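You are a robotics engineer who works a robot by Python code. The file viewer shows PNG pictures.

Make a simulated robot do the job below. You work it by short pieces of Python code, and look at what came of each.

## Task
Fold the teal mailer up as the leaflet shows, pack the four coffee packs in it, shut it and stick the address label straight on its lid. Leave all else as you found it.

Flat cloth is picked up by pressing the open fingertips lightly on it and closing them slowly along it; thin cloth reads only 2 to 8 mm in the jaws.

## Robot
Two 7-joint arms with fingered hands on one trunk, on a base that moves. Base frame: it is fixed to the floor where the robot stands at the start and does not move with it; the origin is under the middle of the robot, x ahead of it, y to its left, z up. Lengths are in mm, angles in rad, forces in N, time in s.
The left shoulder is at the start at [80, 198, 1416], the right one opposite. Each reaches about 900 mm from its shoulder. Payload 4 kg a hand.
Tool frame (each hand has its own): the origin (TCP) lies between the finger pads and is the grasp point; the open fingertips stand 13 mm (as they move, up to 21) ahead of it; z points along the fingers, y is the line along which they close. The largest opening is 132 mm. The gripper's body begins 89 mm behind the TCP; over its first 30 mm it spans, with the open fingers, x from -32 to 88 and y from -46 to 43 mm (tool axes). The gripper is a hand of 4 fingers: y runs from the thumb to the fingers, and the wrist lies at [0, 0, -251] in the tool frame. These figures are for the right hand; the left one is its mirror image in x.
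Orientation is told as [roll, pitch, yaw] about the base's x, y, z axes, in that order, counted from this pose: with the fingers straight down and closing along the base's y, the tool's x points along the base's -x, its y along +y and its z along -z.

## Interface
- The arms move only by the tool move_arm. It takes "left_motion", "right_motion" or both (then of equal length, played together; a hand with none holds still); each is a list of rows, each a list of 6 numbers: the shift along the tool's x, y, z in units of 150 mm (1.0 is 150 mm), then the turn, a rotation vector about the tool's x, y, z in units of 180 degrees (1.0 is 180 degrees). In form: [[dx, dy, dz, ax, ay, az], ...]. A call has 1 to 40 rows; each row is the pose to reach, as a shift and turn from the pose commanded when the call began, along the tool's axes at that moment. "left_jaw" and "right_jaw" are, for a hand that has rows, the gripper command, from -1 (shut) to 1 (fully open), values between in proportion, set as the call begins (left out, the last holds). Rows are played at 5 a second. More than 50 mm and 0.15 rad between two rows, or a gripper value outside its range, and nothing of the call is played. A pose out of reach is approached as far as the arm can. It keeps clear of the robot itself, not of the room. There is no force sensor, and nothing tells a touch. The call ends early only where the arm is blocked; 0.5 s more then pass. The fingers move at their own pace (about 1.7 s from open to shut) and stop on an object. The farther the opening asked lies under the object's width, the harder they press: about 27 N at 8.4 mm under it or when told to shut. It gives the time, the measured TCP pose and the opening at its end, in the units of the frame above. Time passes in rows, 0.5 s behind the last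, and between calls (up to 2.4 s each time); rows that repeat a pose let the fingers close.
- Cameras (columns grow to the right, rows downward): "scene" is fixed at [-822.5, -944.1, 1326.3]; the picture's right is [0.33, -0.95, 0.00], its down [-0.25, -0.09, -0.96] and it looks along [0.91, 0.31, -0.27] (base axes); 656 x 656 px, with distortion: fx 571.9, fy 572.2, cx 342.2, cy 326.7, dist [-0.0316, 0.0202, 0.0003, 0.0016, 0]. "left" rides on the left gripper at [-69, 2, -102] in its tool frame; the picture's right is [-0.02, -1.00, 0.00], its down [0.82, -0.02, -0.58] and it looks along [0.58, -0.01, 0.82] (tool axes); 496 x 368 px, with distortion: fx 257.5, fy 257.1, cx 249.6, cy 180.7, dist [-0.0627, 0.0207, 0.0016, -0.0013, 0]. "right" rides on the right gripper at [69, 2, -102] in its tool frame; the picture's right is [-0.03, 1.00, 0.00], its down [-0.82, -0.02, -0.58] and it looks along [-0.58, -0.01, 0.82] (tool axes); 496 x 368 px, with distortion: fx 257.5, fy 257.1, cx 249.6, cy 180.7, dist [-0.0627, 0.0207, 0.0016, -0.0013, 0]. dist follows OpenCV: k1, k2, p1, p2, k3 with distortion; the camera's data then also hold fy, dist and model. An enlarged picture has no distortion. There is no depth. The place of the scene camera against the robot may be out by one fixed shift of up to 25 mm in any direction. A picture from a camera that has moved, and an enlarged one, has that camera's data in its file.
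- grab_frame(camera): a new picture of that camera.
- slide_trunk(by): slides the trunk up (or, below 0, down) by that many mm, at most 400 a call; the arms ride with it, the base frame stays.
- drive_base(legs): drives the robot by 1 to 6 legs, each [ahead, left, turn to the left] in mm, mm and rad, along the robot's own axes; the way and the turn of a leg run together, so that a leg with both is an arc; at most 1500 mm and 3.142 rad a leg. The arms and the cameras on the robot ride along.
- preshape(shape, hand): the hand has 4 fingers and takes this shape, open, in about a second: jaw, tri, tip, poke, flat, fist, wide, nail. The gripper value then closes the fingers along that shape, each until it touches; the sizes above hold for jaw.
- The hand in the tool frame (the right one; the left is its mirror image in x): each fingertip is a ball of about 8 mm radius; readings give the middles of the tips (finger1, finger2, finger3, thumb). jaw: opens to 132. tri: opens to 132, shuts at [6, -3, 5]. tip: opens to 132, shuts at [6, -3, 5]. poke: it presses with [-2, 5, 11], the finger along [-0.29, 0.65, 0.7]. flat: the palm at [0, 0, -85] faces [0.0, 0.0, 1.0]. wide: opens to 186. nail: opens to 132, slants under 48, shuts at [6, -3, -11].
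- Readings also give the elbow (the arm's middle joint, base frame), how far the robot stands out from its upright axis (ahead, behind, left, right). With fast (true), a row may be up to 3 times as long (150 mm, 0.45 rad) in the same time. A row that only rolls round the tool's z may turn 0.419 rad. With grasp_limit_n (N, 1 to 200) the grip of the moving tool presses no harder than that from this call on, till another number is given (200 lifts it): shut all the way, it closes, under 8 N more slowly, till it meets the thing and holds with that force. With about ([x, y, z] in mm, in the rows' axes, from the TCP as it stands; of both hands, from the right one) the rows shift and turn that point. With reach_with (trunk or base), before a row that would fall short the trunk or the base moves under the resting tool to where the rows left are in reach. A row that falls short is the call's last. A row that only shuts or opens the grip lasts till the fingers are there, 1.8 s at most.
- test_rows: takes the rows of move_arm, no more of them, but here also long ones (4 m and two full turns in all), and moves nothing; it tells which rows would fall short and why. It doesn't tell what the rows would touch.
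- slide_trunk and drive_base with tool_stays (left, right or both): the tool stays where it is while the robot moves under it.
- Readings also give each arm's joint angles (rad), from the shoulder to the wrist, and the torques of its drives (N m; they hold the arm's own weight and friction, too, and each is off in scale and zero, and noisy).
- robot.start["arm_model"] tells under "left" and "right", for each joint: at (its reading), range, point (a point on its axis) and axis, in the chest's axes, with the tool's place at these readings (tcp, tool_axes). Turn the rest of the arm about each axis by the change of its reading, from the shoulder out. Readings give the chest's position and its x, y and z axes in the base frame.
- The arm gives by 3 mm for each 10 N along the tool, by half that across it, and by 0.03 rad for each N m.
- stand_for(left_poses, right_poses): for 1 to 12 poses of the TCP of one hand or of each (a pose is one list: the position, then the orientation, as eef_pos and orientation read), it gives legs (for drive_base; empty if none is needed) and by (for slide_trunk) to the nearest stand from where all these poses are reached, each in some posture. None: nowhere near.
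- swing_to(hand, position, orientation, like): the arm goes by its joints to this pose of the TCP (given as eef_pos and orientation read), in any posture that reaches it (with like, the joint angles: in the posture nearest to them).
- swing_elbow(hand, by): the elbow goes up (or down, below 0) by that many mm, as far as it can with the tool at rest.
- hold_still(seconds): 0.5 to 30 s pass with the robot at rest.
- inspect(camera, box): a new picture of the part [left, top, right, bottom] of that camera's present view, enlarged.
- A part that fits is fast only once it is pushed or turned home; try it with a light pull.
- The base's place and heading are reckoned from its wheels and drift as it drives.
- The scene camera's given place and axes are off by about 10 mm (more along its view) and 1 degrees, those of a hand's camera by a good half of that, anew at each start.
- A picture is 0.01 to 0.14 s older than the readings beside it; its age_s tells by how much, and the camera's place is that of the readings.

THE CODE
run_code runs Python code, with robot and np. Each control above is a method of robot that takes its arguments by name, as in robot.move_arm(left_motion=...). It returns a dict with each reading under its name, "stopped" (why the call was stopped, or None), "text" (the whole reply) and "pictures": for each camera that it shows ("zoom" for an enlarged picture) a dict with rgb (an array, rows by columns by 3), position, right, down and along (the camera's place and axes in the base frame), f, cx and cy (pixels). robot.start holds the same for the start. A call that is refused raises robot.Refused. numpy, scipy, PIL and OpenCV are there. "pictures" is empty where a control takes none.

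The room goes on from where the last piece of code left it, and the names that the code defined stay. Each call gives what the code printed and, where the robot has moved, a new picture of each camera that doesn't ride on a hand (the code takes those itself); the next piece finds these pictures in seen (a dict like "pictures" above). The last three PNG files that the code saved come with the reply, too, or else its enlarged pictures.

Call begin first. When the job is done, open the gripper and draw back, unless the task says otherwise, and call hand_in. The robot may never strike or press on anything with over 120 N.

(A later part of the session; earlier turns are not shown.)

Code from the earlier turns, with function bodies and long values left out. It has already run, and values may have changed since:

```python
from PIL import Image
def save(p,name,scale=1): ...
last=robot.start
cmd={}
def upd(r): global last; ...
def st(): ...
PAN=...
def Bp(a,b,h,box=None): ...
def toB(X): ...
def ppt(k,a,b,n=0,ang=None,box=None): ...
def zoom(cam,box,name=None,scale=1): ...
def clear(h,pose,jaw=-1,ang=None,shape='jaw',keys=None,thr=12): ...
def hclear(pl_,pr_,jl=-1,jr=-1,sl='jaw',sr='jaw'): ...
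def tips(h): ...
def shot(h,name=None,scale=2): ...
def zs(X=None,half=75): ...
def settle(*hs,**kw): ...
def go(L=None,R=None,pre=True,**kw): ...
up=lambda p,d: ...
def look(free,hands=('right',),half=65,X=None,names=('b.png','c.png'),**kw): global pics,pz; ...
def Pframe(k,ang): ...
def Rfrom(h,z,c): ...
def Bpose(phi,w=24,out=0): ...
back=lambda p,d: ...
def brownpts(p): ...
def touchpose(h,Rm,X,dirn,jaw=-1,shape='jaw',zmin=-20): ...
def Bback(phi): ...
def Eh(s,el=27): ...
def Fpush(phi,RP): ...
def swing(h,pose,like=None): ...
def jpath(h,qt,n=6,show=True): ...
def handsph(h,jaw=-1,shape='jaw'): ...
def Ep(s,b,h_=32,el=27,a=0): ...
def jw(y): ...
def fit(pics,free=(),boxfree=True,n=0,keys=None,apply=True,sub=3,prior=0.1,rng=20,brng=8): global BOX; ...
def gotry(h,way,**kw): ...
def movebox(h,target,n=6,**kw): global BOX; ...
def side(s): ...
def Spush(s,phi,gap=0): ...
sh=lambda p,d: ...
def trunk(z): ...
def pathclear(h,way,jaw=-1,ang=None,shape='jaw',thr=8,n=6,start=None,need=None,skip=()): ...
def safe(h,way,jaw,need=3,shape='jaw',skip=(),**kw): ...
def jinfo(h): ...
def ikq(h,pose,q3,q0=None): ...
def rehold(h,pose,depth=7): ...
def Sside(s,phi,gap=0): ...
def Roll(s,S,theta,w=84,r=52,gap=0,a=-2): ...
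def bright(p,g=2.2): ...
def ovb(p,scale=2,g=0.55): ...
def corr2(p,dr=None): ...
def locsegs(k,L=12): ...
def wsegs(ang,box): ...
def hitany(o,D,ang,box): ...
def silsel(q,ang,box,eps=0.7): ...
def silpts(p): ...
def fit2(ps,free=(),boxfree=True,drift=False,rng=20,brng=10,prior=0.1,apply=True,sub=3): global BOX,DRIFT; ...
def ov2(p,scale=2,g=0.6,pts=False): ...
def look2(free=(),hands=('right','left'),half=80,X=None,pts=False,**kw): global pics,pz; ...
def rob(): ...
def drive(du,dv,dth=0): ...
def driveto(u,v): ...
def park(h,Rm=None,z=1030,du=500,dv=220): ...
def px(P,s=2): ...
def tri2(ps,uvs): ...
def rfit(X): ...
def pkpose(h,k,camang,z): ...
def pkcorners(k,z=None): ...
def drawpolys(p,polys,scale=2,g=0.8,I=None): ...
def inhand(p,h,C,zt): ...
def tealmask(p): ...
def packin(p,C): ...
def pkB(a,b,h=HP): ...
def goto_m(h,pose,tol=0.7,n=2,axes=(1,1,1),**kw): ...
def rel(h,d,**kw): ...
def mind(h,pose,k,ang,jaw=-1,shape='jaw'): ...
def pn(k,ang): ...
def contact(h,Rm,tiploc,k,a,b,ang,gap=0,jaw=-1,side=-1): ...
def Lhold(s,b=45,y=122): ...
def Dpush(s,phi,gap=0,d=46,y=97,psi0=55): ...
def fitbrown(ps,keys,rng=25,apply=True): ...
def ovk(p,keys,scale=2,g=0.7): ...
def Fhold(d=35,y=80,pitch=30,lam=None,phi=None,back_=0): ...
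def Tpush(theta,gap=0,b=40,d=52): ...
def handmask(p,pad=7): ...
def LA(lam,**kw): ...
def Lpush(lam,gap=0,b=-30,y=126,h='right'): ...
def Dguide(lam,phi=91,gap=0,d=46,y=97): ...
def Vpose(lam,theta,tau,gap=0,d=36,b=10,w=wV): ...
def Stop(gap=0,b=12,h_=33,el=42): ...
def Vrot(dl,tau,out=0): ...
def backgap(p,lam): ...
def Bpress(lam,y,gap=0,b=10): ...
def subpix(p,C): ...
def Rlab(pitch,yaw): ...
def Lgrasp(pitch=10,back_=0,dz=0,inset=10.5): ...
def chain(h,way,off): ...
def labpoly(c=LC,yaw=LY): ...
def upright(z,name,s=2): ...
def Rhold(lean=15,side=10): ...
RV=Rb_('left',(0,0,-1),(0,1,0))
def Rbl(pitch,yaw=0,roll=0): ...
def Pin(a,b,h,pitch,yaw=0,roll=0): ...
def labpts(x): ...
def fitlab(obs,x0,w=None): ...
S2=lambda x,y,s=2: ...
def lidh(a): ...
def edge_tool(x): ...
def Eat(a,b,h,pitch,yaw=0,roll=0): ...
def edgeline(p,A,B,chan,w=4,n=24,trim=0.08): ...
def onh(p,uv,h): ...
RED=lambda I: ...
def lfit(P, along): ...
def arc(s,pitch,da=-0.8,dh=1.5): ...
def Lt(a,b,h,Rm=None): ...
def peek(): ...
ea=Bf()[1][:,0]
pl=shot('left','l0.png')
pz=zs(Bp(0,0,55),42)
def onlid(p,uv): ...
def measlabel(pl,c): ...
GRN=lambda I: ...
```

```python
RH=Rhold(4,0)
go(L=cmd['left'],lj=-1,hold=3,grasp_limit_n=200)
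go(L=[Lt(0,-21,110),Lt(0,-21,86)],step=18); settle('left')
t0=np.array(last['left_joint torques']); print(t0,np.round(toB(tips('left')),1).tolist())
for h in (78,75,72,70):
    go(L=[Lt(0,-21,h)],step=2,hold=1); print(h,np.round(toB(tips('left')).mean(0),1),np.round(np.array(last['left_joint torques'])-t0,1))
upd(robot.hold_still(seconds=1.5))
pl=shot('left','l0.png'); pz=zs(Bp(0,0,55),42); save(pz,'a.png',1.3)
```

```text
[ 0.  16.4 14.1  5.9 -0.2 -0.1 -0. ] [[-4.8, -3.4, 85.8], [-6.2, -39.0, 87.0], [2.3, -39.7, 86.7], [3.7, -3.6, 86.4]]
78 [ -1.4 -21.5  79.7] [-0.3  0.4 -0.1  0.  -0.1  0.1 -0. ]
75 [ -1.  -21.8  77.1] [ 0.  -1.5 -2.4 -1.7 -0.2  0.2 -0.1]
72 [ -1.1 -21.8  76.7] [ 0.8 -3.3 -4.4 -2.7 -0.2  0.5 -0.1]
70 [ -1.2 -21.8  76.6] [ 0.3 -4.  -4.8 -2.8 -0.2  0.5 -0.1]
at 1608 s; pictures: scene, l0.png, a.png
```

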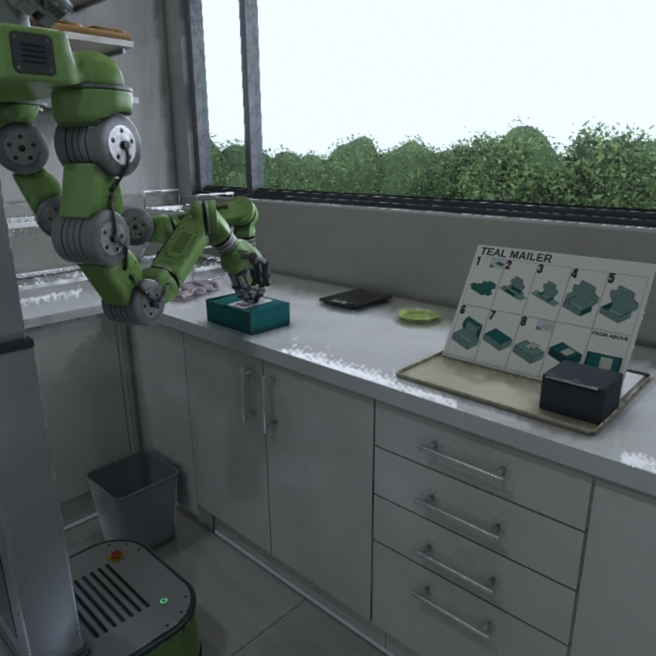

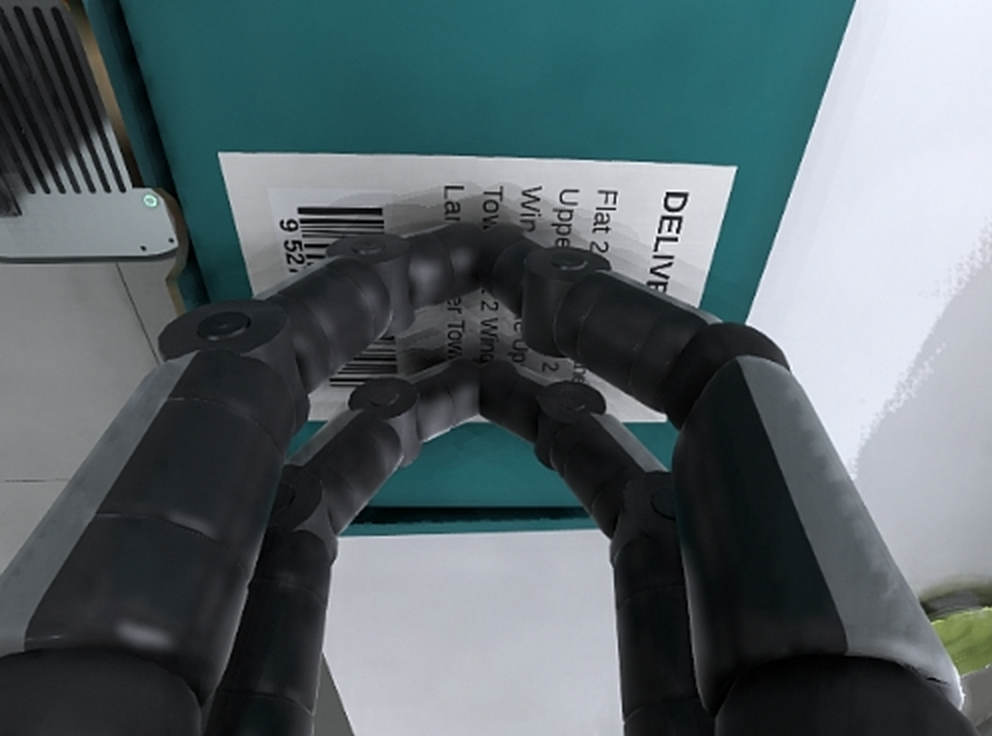

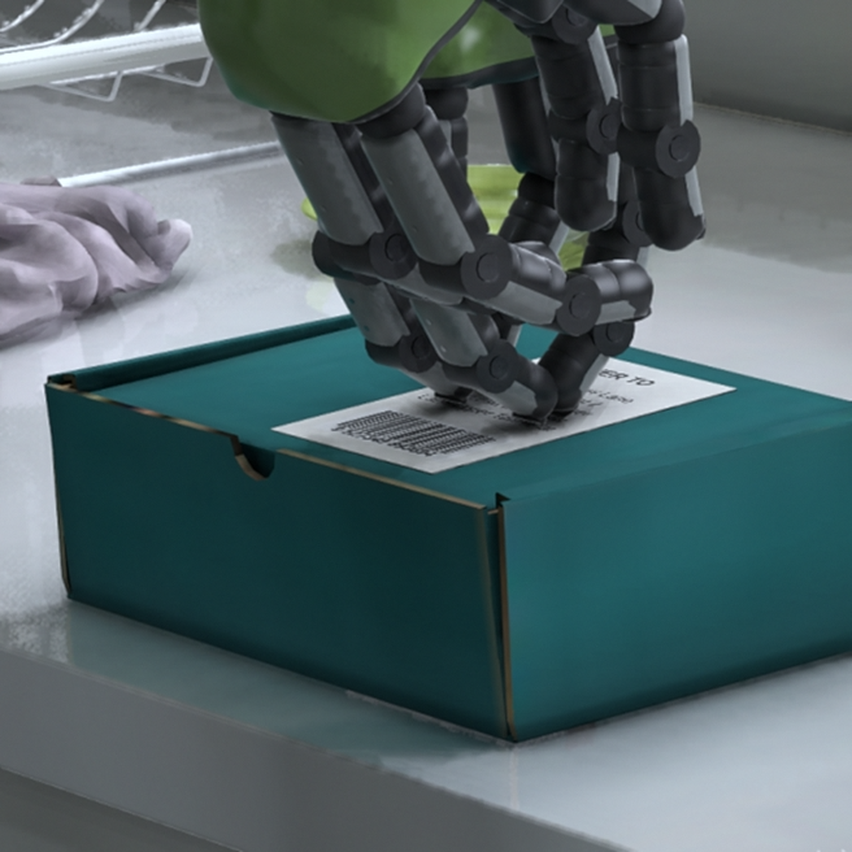

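```python
go(L=[Lt(0,-21,90)],step=5)
go(R=[Pin(-75,-270,170,55)],step=25,astep=0.08)
def press(a,b,depth=8):
    h=lidh(a)+9.7
    go(L=[Lt(a,b,h+9)],step=15,hold=1)
    t0=np.array(last['left_joint torques'])
    go(L=[Lt(a,b,h),Lt(a,b,h-depth)],step=3,hold=4)
    print(a,b,np.round(toB(tips('left')).mean(0),1),np.round(np.array(last['left_joint torques'])-t0,1)[1:4])
    go(L=[Lt(a,b,h+9)],step=6)
for a,b in ((46,-9),(46,-33),(22,-33),(22,-9),(-22,-9),(-22,-33),(-45,-33),(-45,-9)): press(a,b)
go(L=[(Bp(5,60,160),RV)],step=20,astep=0.08); go(L=cmd['left'],lj=1); settle('left')
pl=shot('left','l0.png'); pz=zs(Bp(0,0,50),48); save(pz,'a.png',1.3)
```

```text
46 -9 [ 45.3 -10.1  78.2] [-5.3 -5.2 -3.2]
46 -33 [ 45.6 -33.6  79.6] [-4.7 -5.3 -3.1]
22 -33 [ 20.7 -34.   78.5] [-5.1 -5.6 -2.7]
22 -9 [ 22.2 -10.1  78.3] [-5.2 -4.5 -2.6]
-22 -9 [-23.3  -9.4  76.2] [-4.8 -5.7 -3.1]
-22 -33 [-24.  -34.2  75.8] [-5.1 -6.6 -3.6]
-45 -33 [-45.6 -34.7  75.2] [-4.8 -6.6 -3.3]
-45 -9 [-46.6  -8.6  76. ] [-5.8 -5.8 -3.4]
at 1648 s; pictures: scene, l0.png, a.png
```

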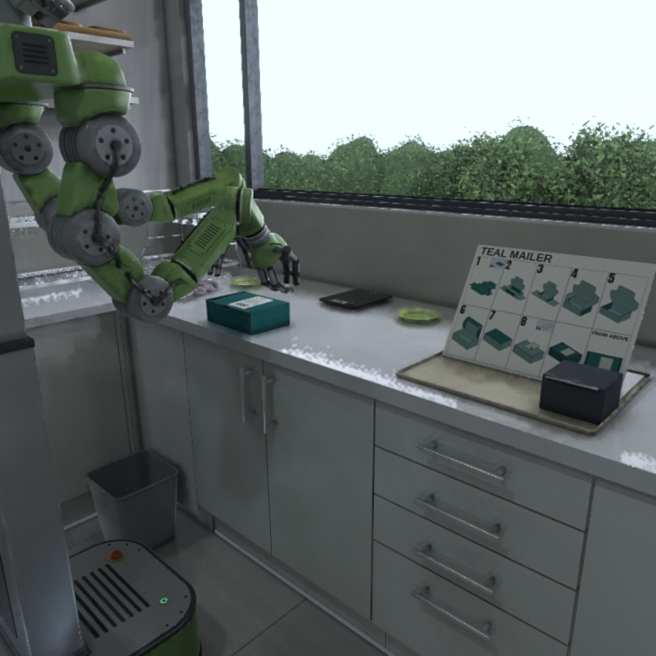

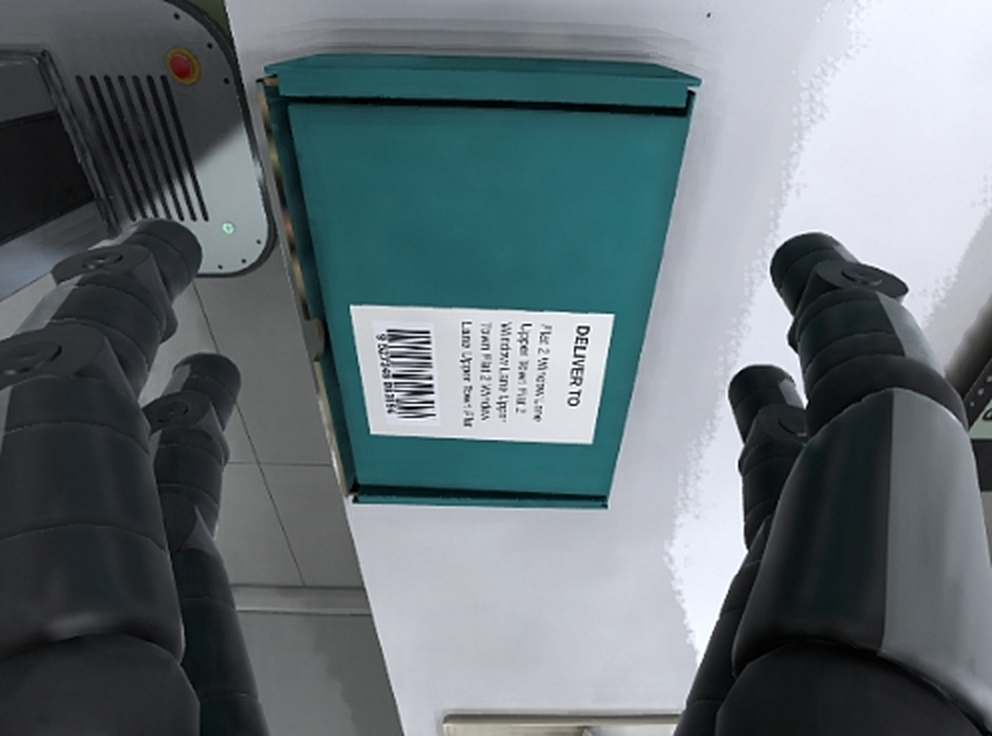

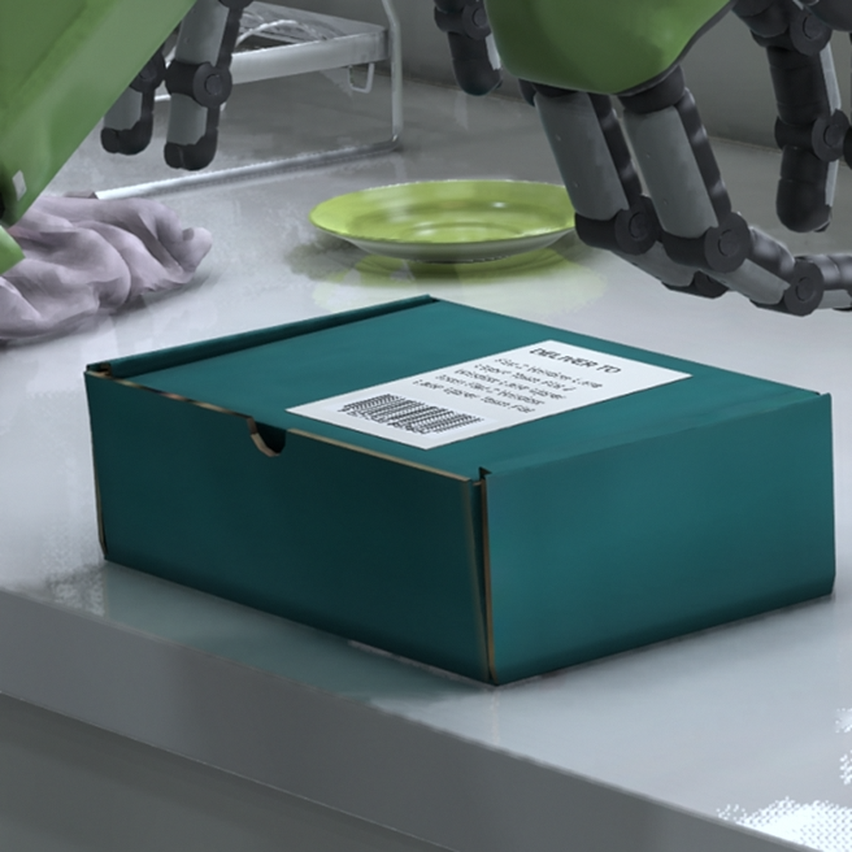

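```python
measlabel(pl,[(350,305),(615,314),(593,444),(370,434)])
print('lid back',lfit(onh(pl,edgeline(pl,S2(686,125),S2(611,485),RED,3),70.3),1),'lid left',lfit(onlid(pl,edgeline(pl,S2(294,103),S2(680,116),GRN,1)),0))
RT=Rhold(2,0)
go(L=[Lt(-1,-21,110,RT)],lj=0.08,step=20); go(L=[Lt(-1,-21,86,RT)],step=8); settle('left')
t0=np.array(last['left_joint torques']); print(np.round(toB(tips('left')),1).tolist())
for h in (79,76,74,72.5):
    go(L=[Lt(-1,-21,h,RT)],step=2,hold=1); dt=np.array(last['left_joint torques'])-t0; print(h,np.round(toB(tips('left')).mean(0),1),np.round(dt,1))
    if dt[1:3].mean()<-1.8: break
HC=h
pA=shot('left','l0.png'); zA=zs(Bp(0,0,50),48); save(zA,'a.png',1.3)
```

```text
far (np.float64(57.5), np.float64(-0.23), np.float64(0.1)) near (np.float64(-57.0), np.float64(-0.44), np.float64(0.08))
left (np.float64(16.6), np.float64(-0.14), np.float64(0.14)) right (np.float64(-60.1), np.float64(-0.28), np.float64(0.19))
lid back (np.float64(72.2), np.float64(-0.49), np.float64(0.08)) lid left (np.float64(96.3), np.float64(-0.38), np.float64(0.13))
[[-45.0, -4.1, 84.3], [-45.3, -39.8, 83.8], [41.6, -39.3, 86.1], [43.0, -4.2, 86.5]]
79 [ -0.6 -21.6  77.1] [ 0.   0.1 -0.   0.3 -0.1  0.1 -0.1]
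76 [ -0.9 -23.5  76.6] [ 0.4 -2.1 -1.4 -0.5 -0.1  0.  -0. ]
74 [ -0.9 -23.4  76.5] [ 0.2 -3.6 -3.4 -1.9 -0.2  0.1  0. ]
at 1654 s; pictures: scene, l0.png, a.png
```

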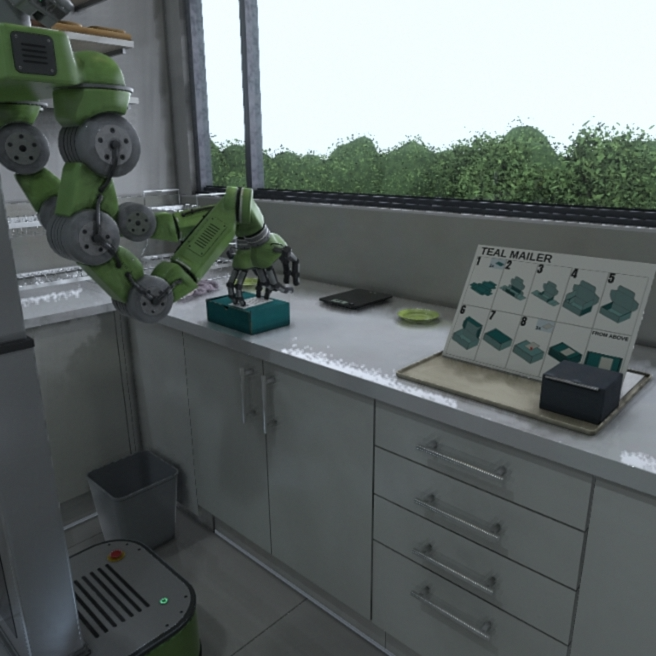

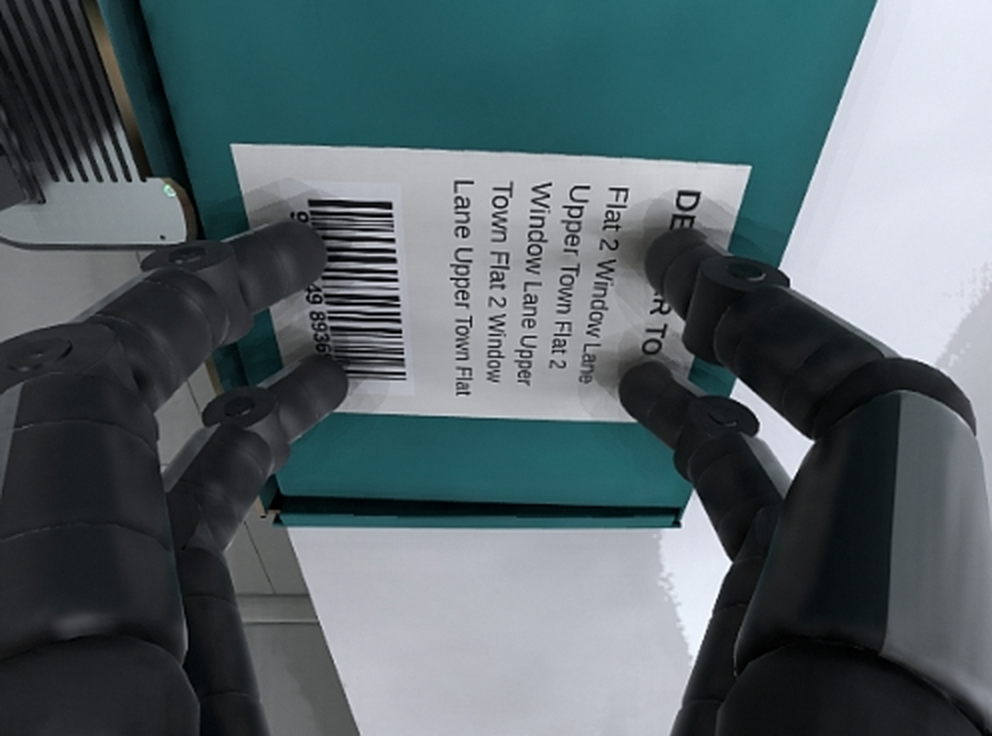

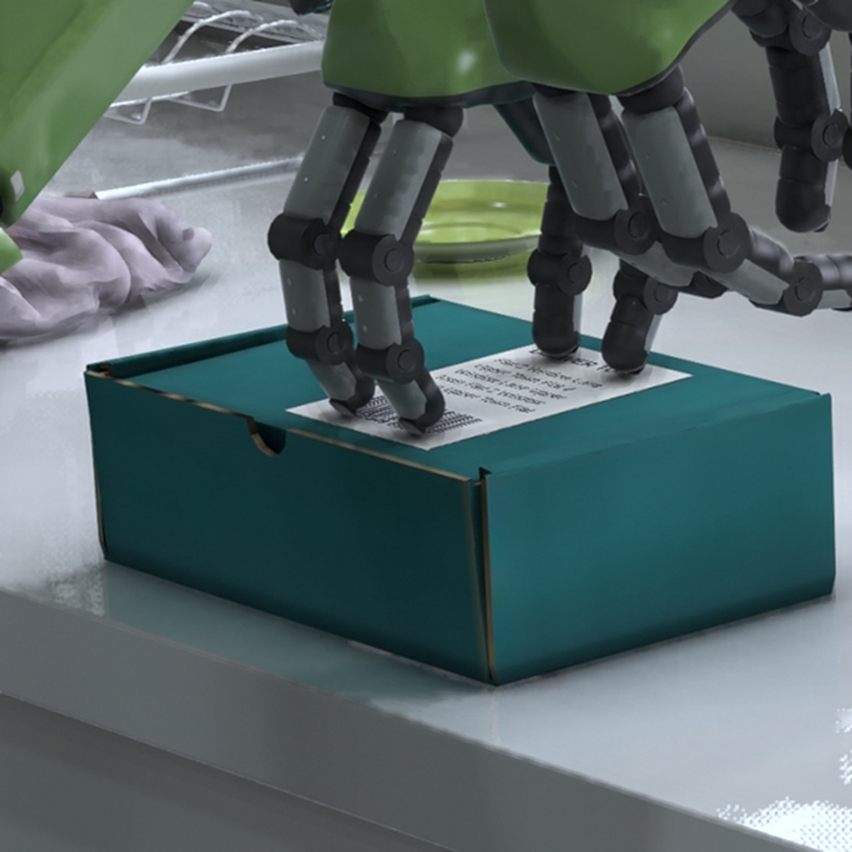

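```python
go(L=[Lt(-1,-16,74.5,RT)],step=1,hold=2); print(np.round(toB(tips('left')).mean(0),1),np.round(np.array(last['left_joint torques'])-t0,1))
pB=shot('left','l0.png'); zB=zs(Bp(0,0,50),48); save(zB,'a.png',1.3)
d=np.abs(np.asarray(zB['rgb']).astype(int)-np.asarray(zA['rgb']).astype(int)).sum(2); Image.fromarray(np.clip(d*2,0,255).astype(np.uint8)).save('b.png')
```

```text
[  0.1 -18.4  77. ] [ 0.8 -3.4 -2.5 -1.  -0.8 -0.2 -0.1]
at 1656 s; pictures: scene, l0.png, a.png, b.png
```

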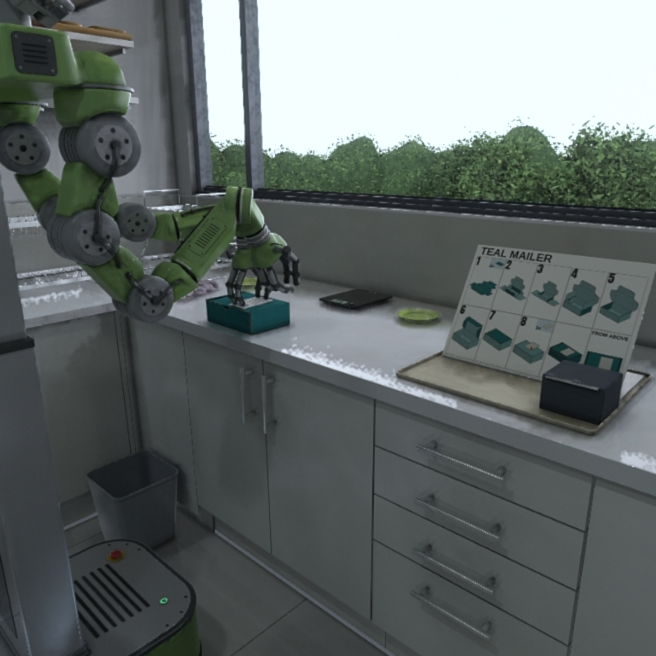

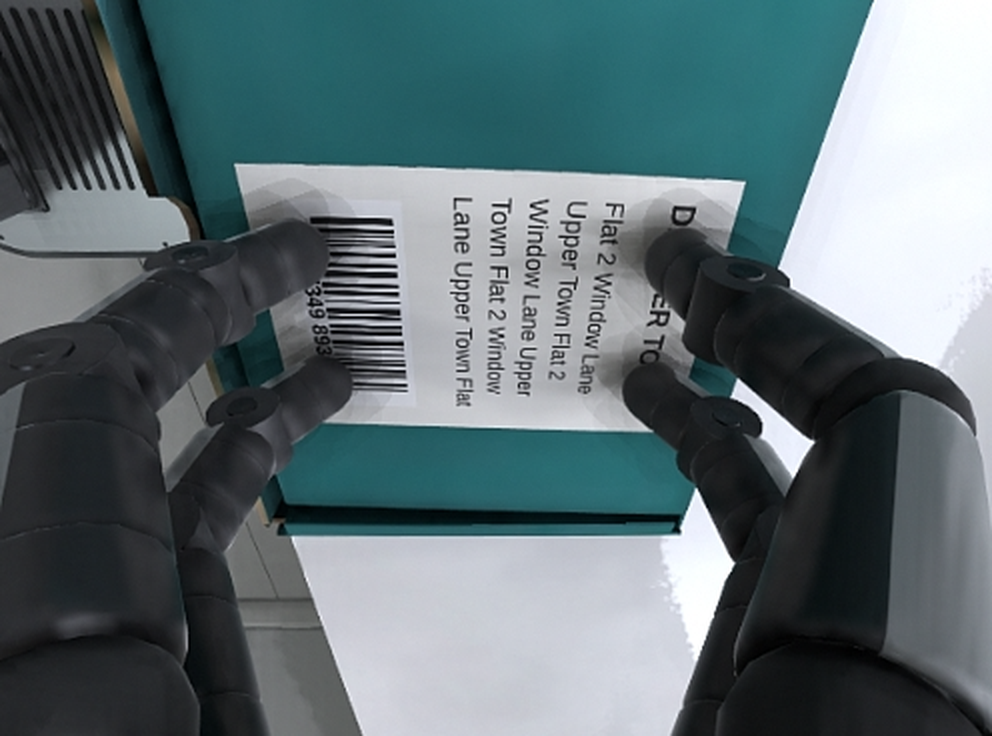

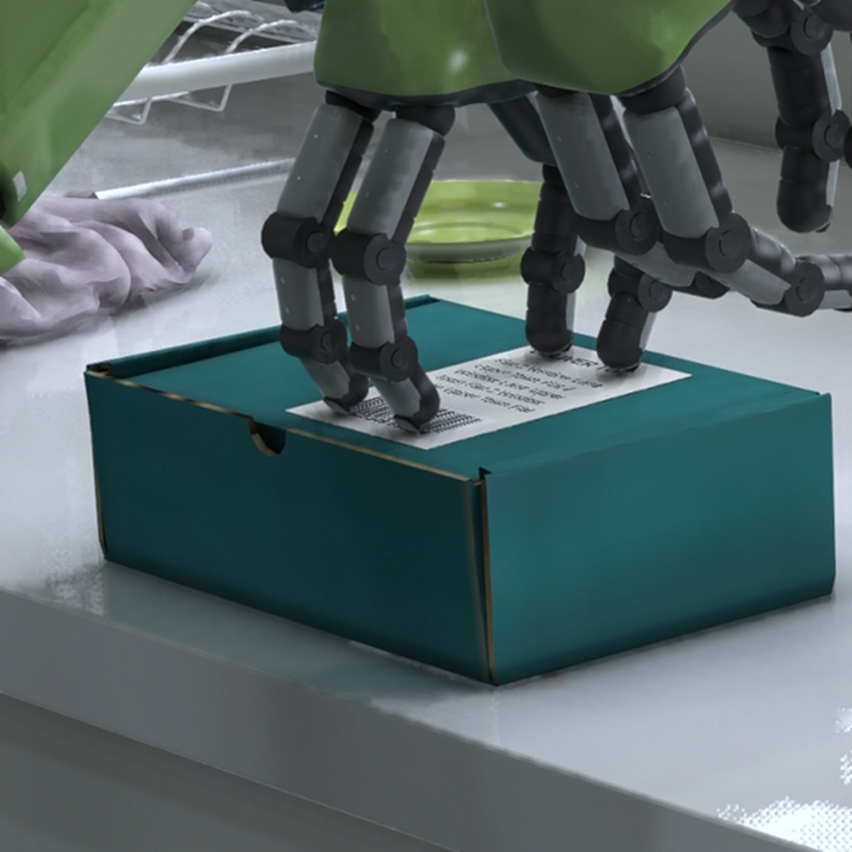

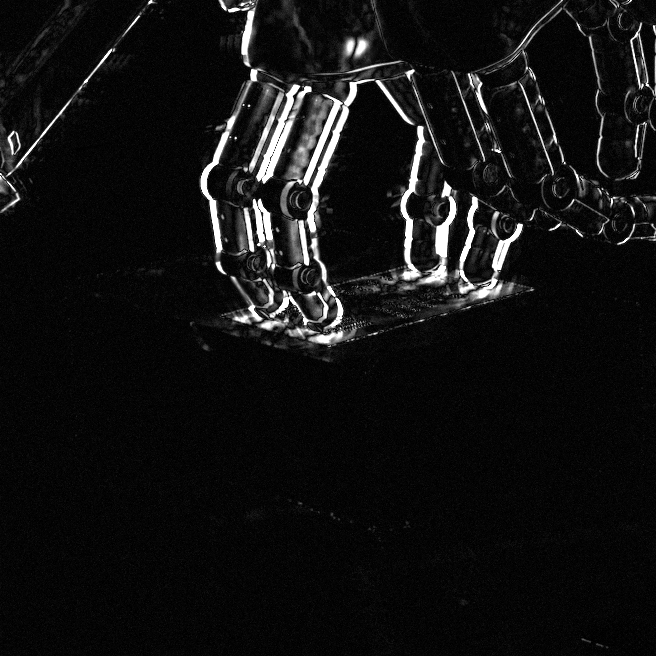

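```python
go(L=[Lt(-1,-16,100,RT)],step=8)
RT=Rhold(10,0)
go(L=[Lt(-30,-21,135,RT)],step=15); go(L=cmd['left'],lj=1)
T=np.array(last['left_fingertips']); W=T@RT.T; far=np.argsort(W@ea)[-2:]; off=W[far].mean(0); print(np.round(T,1).tolist(),far)
def Lp(a,b,h): return (Bp(a,b,h)-off,RT)
print(clear('left',Lp(10,-21,76),1,thr=40),hclear(Lp(10,-21,76),cmd['right'],1,-0.87))
go(L=[Lp(10,-21,120),Lp(10,-21,86)],step=10); settle('left')
t0=np.array(last['left_joint torques'])
for h in (79,77,75,73.5,72,70.5):
    go(L=[Lp(10,-21,h)],step=2,hold=1); dt=np.array(last['left_joint torques'])-t0; print(h,np.round(toB(tips('left'))[far].mean(0),1),np.round(dt,1))
    if dt[1:3].mean()<-1.5: break
HC=h
pA=shot('left','l0.png'); zA=zs(Bp(0,0,50),48); save(zA,'a.png',1.3)
```

```text
[[-18.5, 74.0, 5.8], [17.6, 75.6, 4.6], [18.0, -74.8, 4.6], [-18.7, -74.6, 6.3]] [2 3]
{'lid': 0.5} 156.4
79 [ 11.3 -20.9  80.8] [-0.1 -0.6  0.1  0.3 -0.1  0.   0. ]
77 [ 10.4 -21.3  76.5] [-0.3 -0.7  0.1  0.6 -0.1  0.   0. ]
75 [ 11.  -21.8  75.7] [-0.4 -1.2  0.1  0.3 -0.2  0.   0. ]
73.5 [ 10.1 -21.3  74.6] [-0.3 -1.3 -0.9 -0.2 -0.1 -0.1  0. ]
72 [ 10.3 -20.5  74.6] [-0.5 -2.3 -1.3 -0.6  0.1 -0.   0.1]
at 1666 s; pictures: scene, l0.png, a.png
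```

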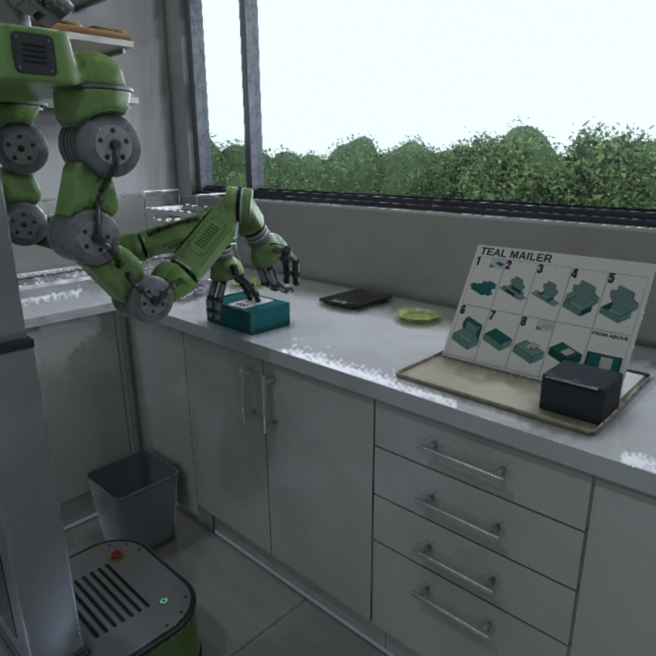

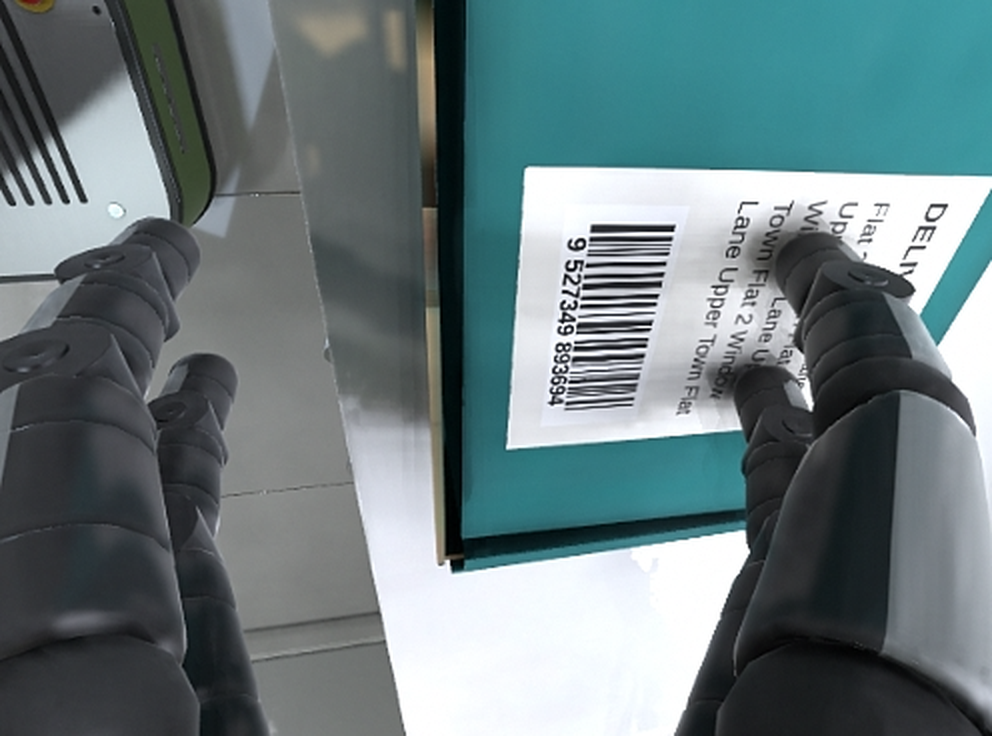

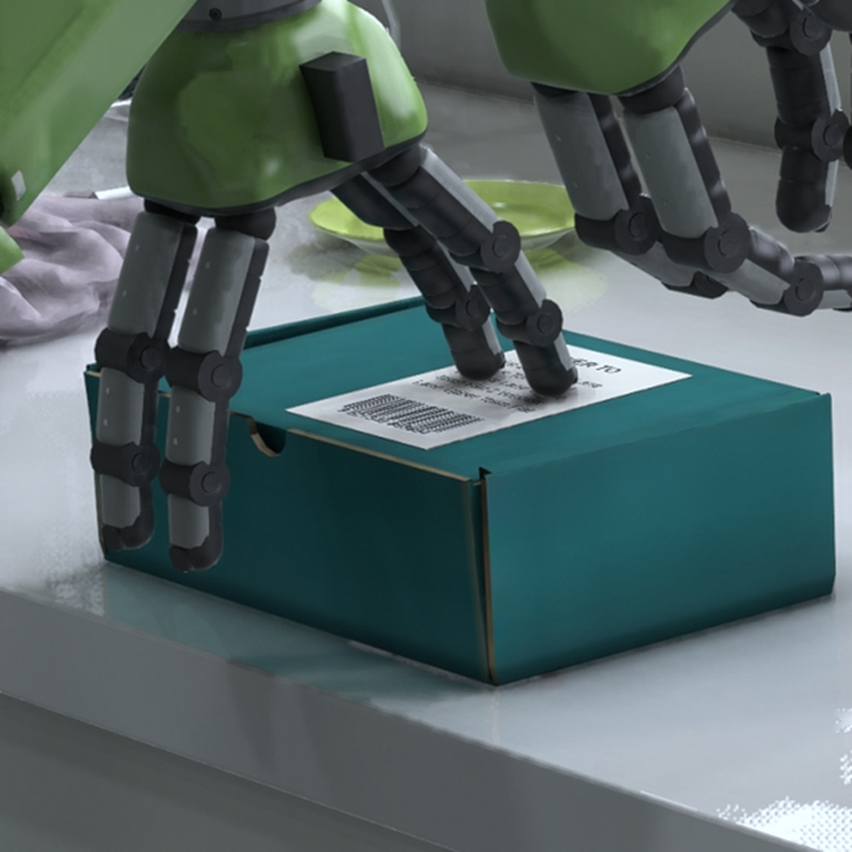

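```python
go(L=[Lp(10,-21,71),Lp(10,-15,71)],step=1,hold=2); print(np.round(toB(tips('left'))[far].mean(0),1),np.round(np.array(last['left_joint torques'])-t0,1))
pB=shot('left','l0.png'); zB=zs(Bp(0,0,50),48); save(zB,'a.png',1.3)
d=np.abs(np.asarray(zB['rgb']).astype(int)-np.asarray(zA['rgb']).astype(int)).sum(2); Image.fromarray(np.clip(d*2,0,255).astype(np.uint8)).save('b.png')
```

```text
[  9.9 -16.3  74.8] [ 0.9 -3.2 -3.1 -2.1 -0.5 -0.6  0.2]
at 1668 s; pictures: scene, l0.png, a.png, b.png
```

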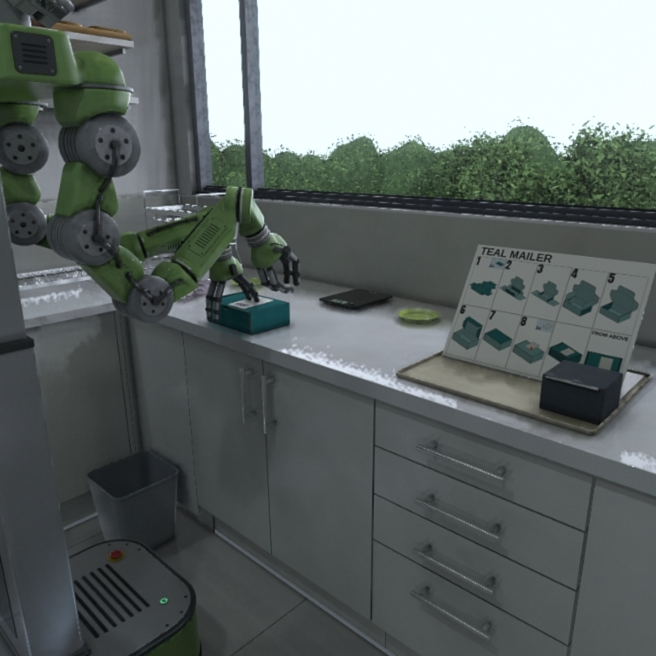

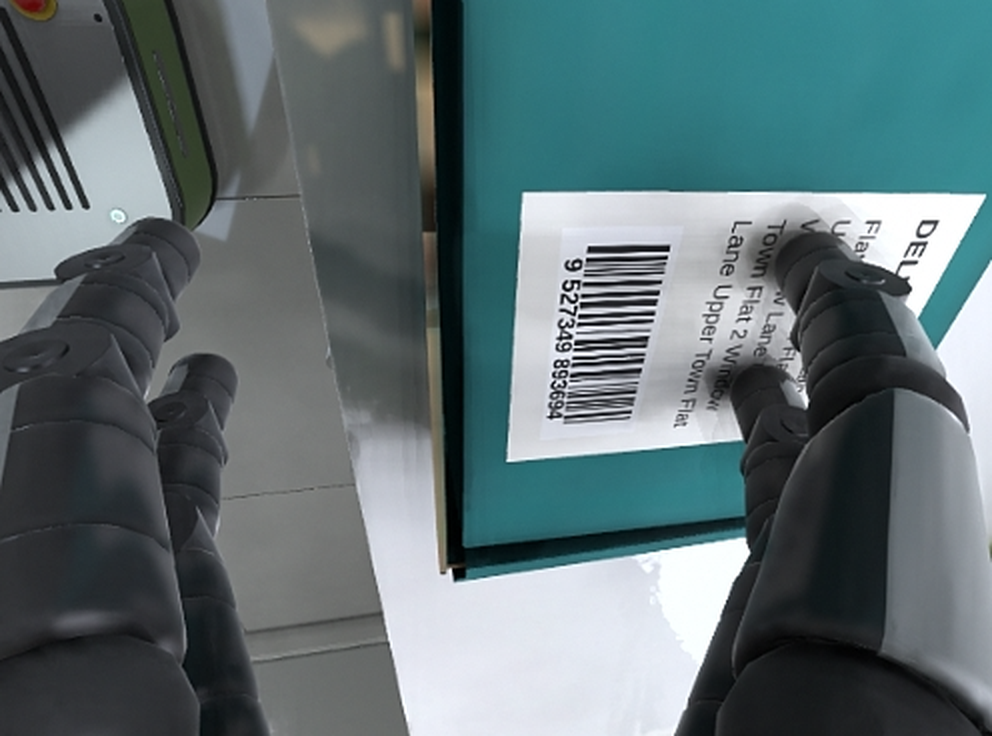

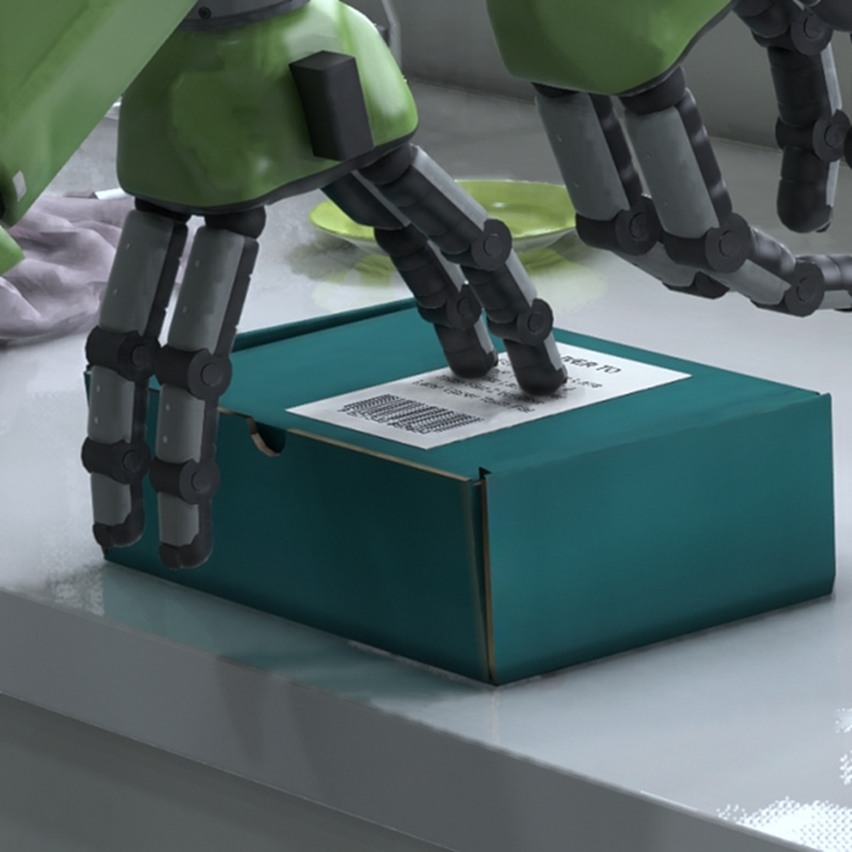

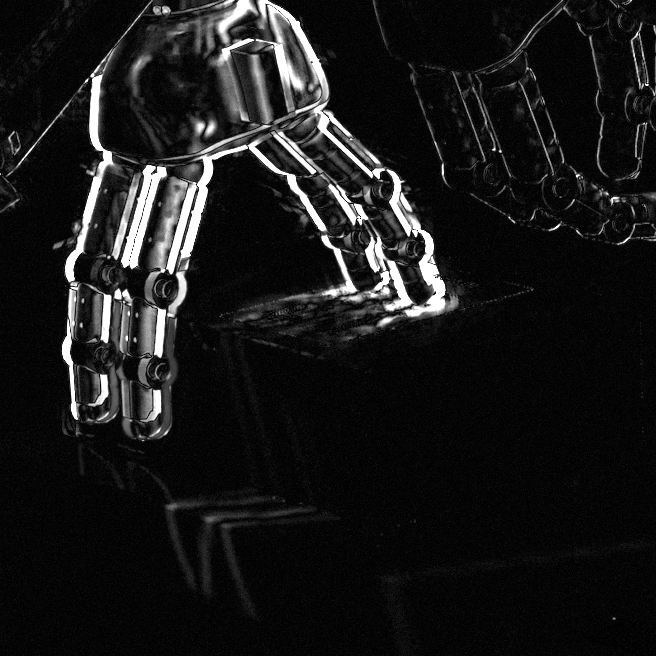

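```python
go(L=[Lp(10,-15,90)],step=5)
zA=zs(Bp(0,-20,68),26)
for a in (-35,0,33):
    h=lidh(a)+6.8
    go(L=[Lp(a,-33,h+12)],step=15,hold=1); t0=np.array(last['left_joint torques'])
    go(L=[Lp(a,-33,h-4)],step=3,hold=1); d0=np.array(last['left_joint torques'])-t0
    go(L=[Lp(a,-8,h-4)],step=2); d1=np.array(last['left_joint torques'])-t0
    print(a,np.round(toB(tips('left'))[far].mean(0),1),np.round(d0,1),np.round(d1,1))
    go(L=[Lp(a,-9,h+12)],step=5)
go(L=[Lp(10,-9,125),(Bp(5,60,160),RV)],step=18,astep=0.08); settle('left')
pl=shot('left','l0.png'); zB=zs(Bp(0,-20,68),26); save(zB,'a.png',1.3)
```

```text
-35 [-34.9 -10.6  72.1] [-0.9 -2.5 -2.  -0.9  0.1  0.1 -0. ] [ 1.2 -4.1 -3.  -1.6 -0.7 -0.3  0.2]
0 [  0.5 -11.4  73.9] [-0.3 -1.6 -2.3 -1.5  0.1 -0.  -0. ] [ 1.  -2.8 -2.9 -2.4 -0.4 -0.6  0.2]
33 [34.  -8.1 76.2] [-0.2 -2.6 -2.7 -1.8  0.2 -0.1 -0. ] [ 1.6 -3.3 -2.9 -2.2 -0.4 -0.6  0.2]
at 1693 s; pictures: scene, l0.png, a.png
```

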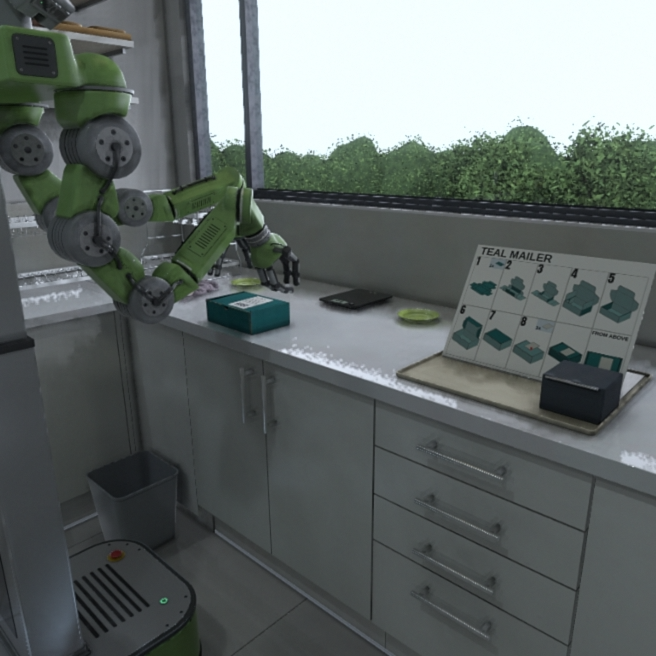

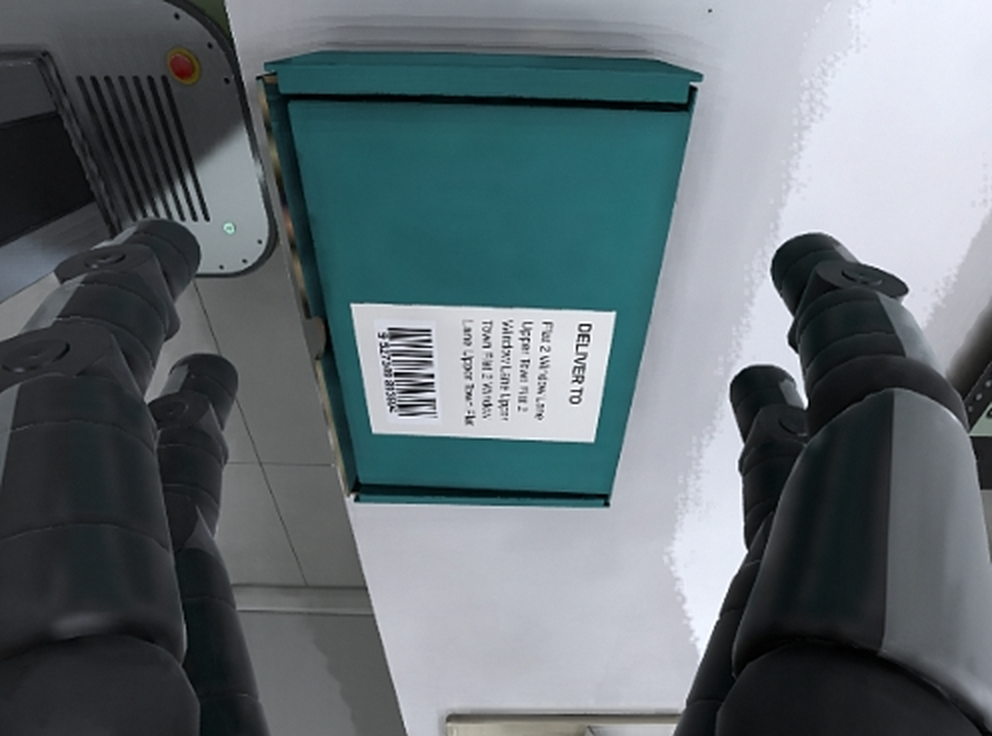

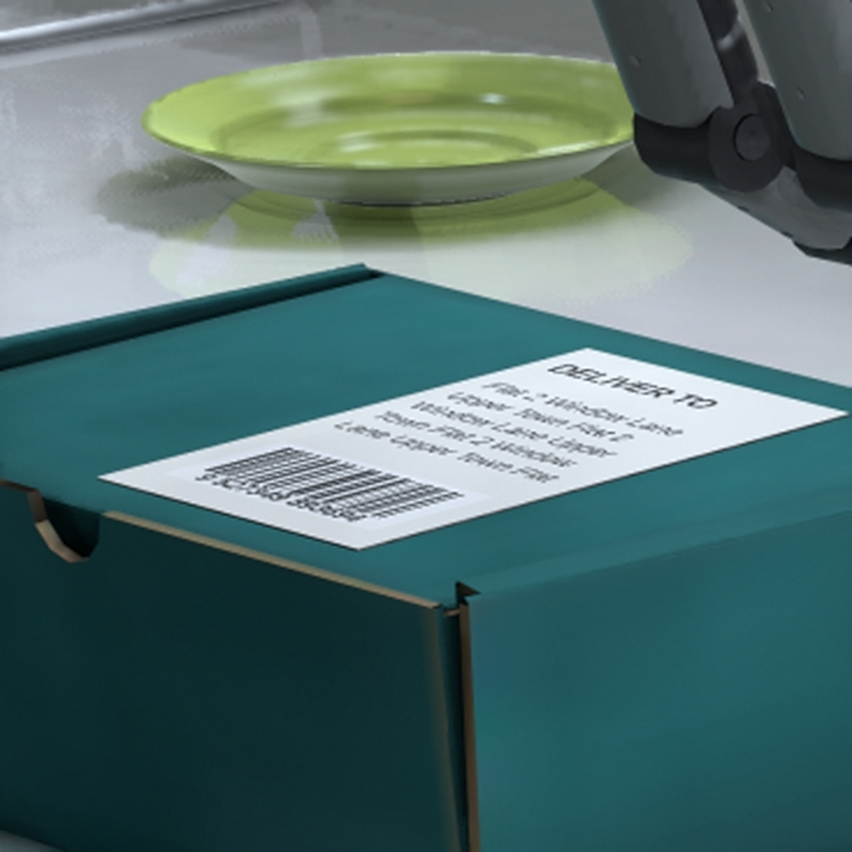

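```python
measlabel(pl,[(351,303),(617,312),(595,442),(371,433)])
print('lid back',lfit(onh(pl,edgeline(pl,S2(689,122),S2(613,483),RED,3),70.3),1),'lid left',lfit(onlid(pl,edgeline(pl,S2(294,101),S2(683,112),GRN,1.5)),0))
print('left base',lfit(onh(pl,edgeline(pl,S2(330,52),S2(645,59),RED,2),0),0),'right outer',lfit(onh(pl,edgeline(pl,S2(380,502),S2(604,507),RED,2),70),0))
pz=zs(Bp(0,0,50),48); fit2([pz,pl],free=('F','B'),drift=True,brng=6,apply=False)
z=zoom('left',[110,10,370,270],'z0.png',2)
```

```text
far (np.float64(55.4), np.float64(-0.32), np.float64(0.09)) near (np.float64(-58.9), np.float64(-0.48), np.float64(0.09))
left (np.float64(17.1), np.float64(-0.13), np.float64(0.12)) right (np.float64(-59.4), np.float64(-0.48), np.float64(0.17))
Traceback (most recent call last):
  File "code231", line 2, in <module>
    print('lid back',lfit(onh(pl,edgeline(pl,S2(689,122),S2(613,483),RED,3),70.3),1),'lid left',lfit(onlid(pl,edgeline(pl,S2(294,101),S2(683,112),GRN,1.5)),0))
                                                                                                              ~~~~~~~~^^^^^^^^^^^^^^^^^^^^^^^^^^^^^^^^^^^^
  File "code209", line 5, in edgeline
    t=np.linspace(-w,w,8*w+1)
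TypeError: 'float' object cannot be interpreted as an integer
at 1693 s; pictures: none, as the robot has not moved
```

```python
print('lid back',lfit(onh(pl,edgeline(pl,S2(689,122),S2(613,483),RED,3),70.3),1),'lid left',lfit(onlid(pl,edgeline(pl,S2(294,101),S2(683,113),GRN,1)),0))
print('left base',lfit(onh(pl,edgeline(pl,S2(330,52),S2(645,59),RED,2),0),0),'right outer',lfit(onh(pl,edgeline(pl,S2(380,502),S2(604,507),RED,2),70),0))
pz=zs(Bp(0,0,50),48); fit2([pz,pl],free=('F','B'),drift=True,brng=6,apply=False)
z=zoom('left',[110,10,370,270],'z0.png',2)
```

```text
lid back (np.float64(70.1), np.float64(-0.6), np.float64(0.06)) lid left (np.float64(96.4), np.float64(-0.58), np.float64(0.15))
left base (np.float64(108.1), np.float64(-0.63), np.float64(0.13)) right outer (np.float64(-109.5), np.float64(-0.81), np.float64(0.27))
fit2 box [625.3 146.    0.5] {'F': 89.0, 'B': 91.4} drift [-1.8 13.2  0.7] med 0.31 inl 0.88
at 1693 s; pictures: z0.png
```

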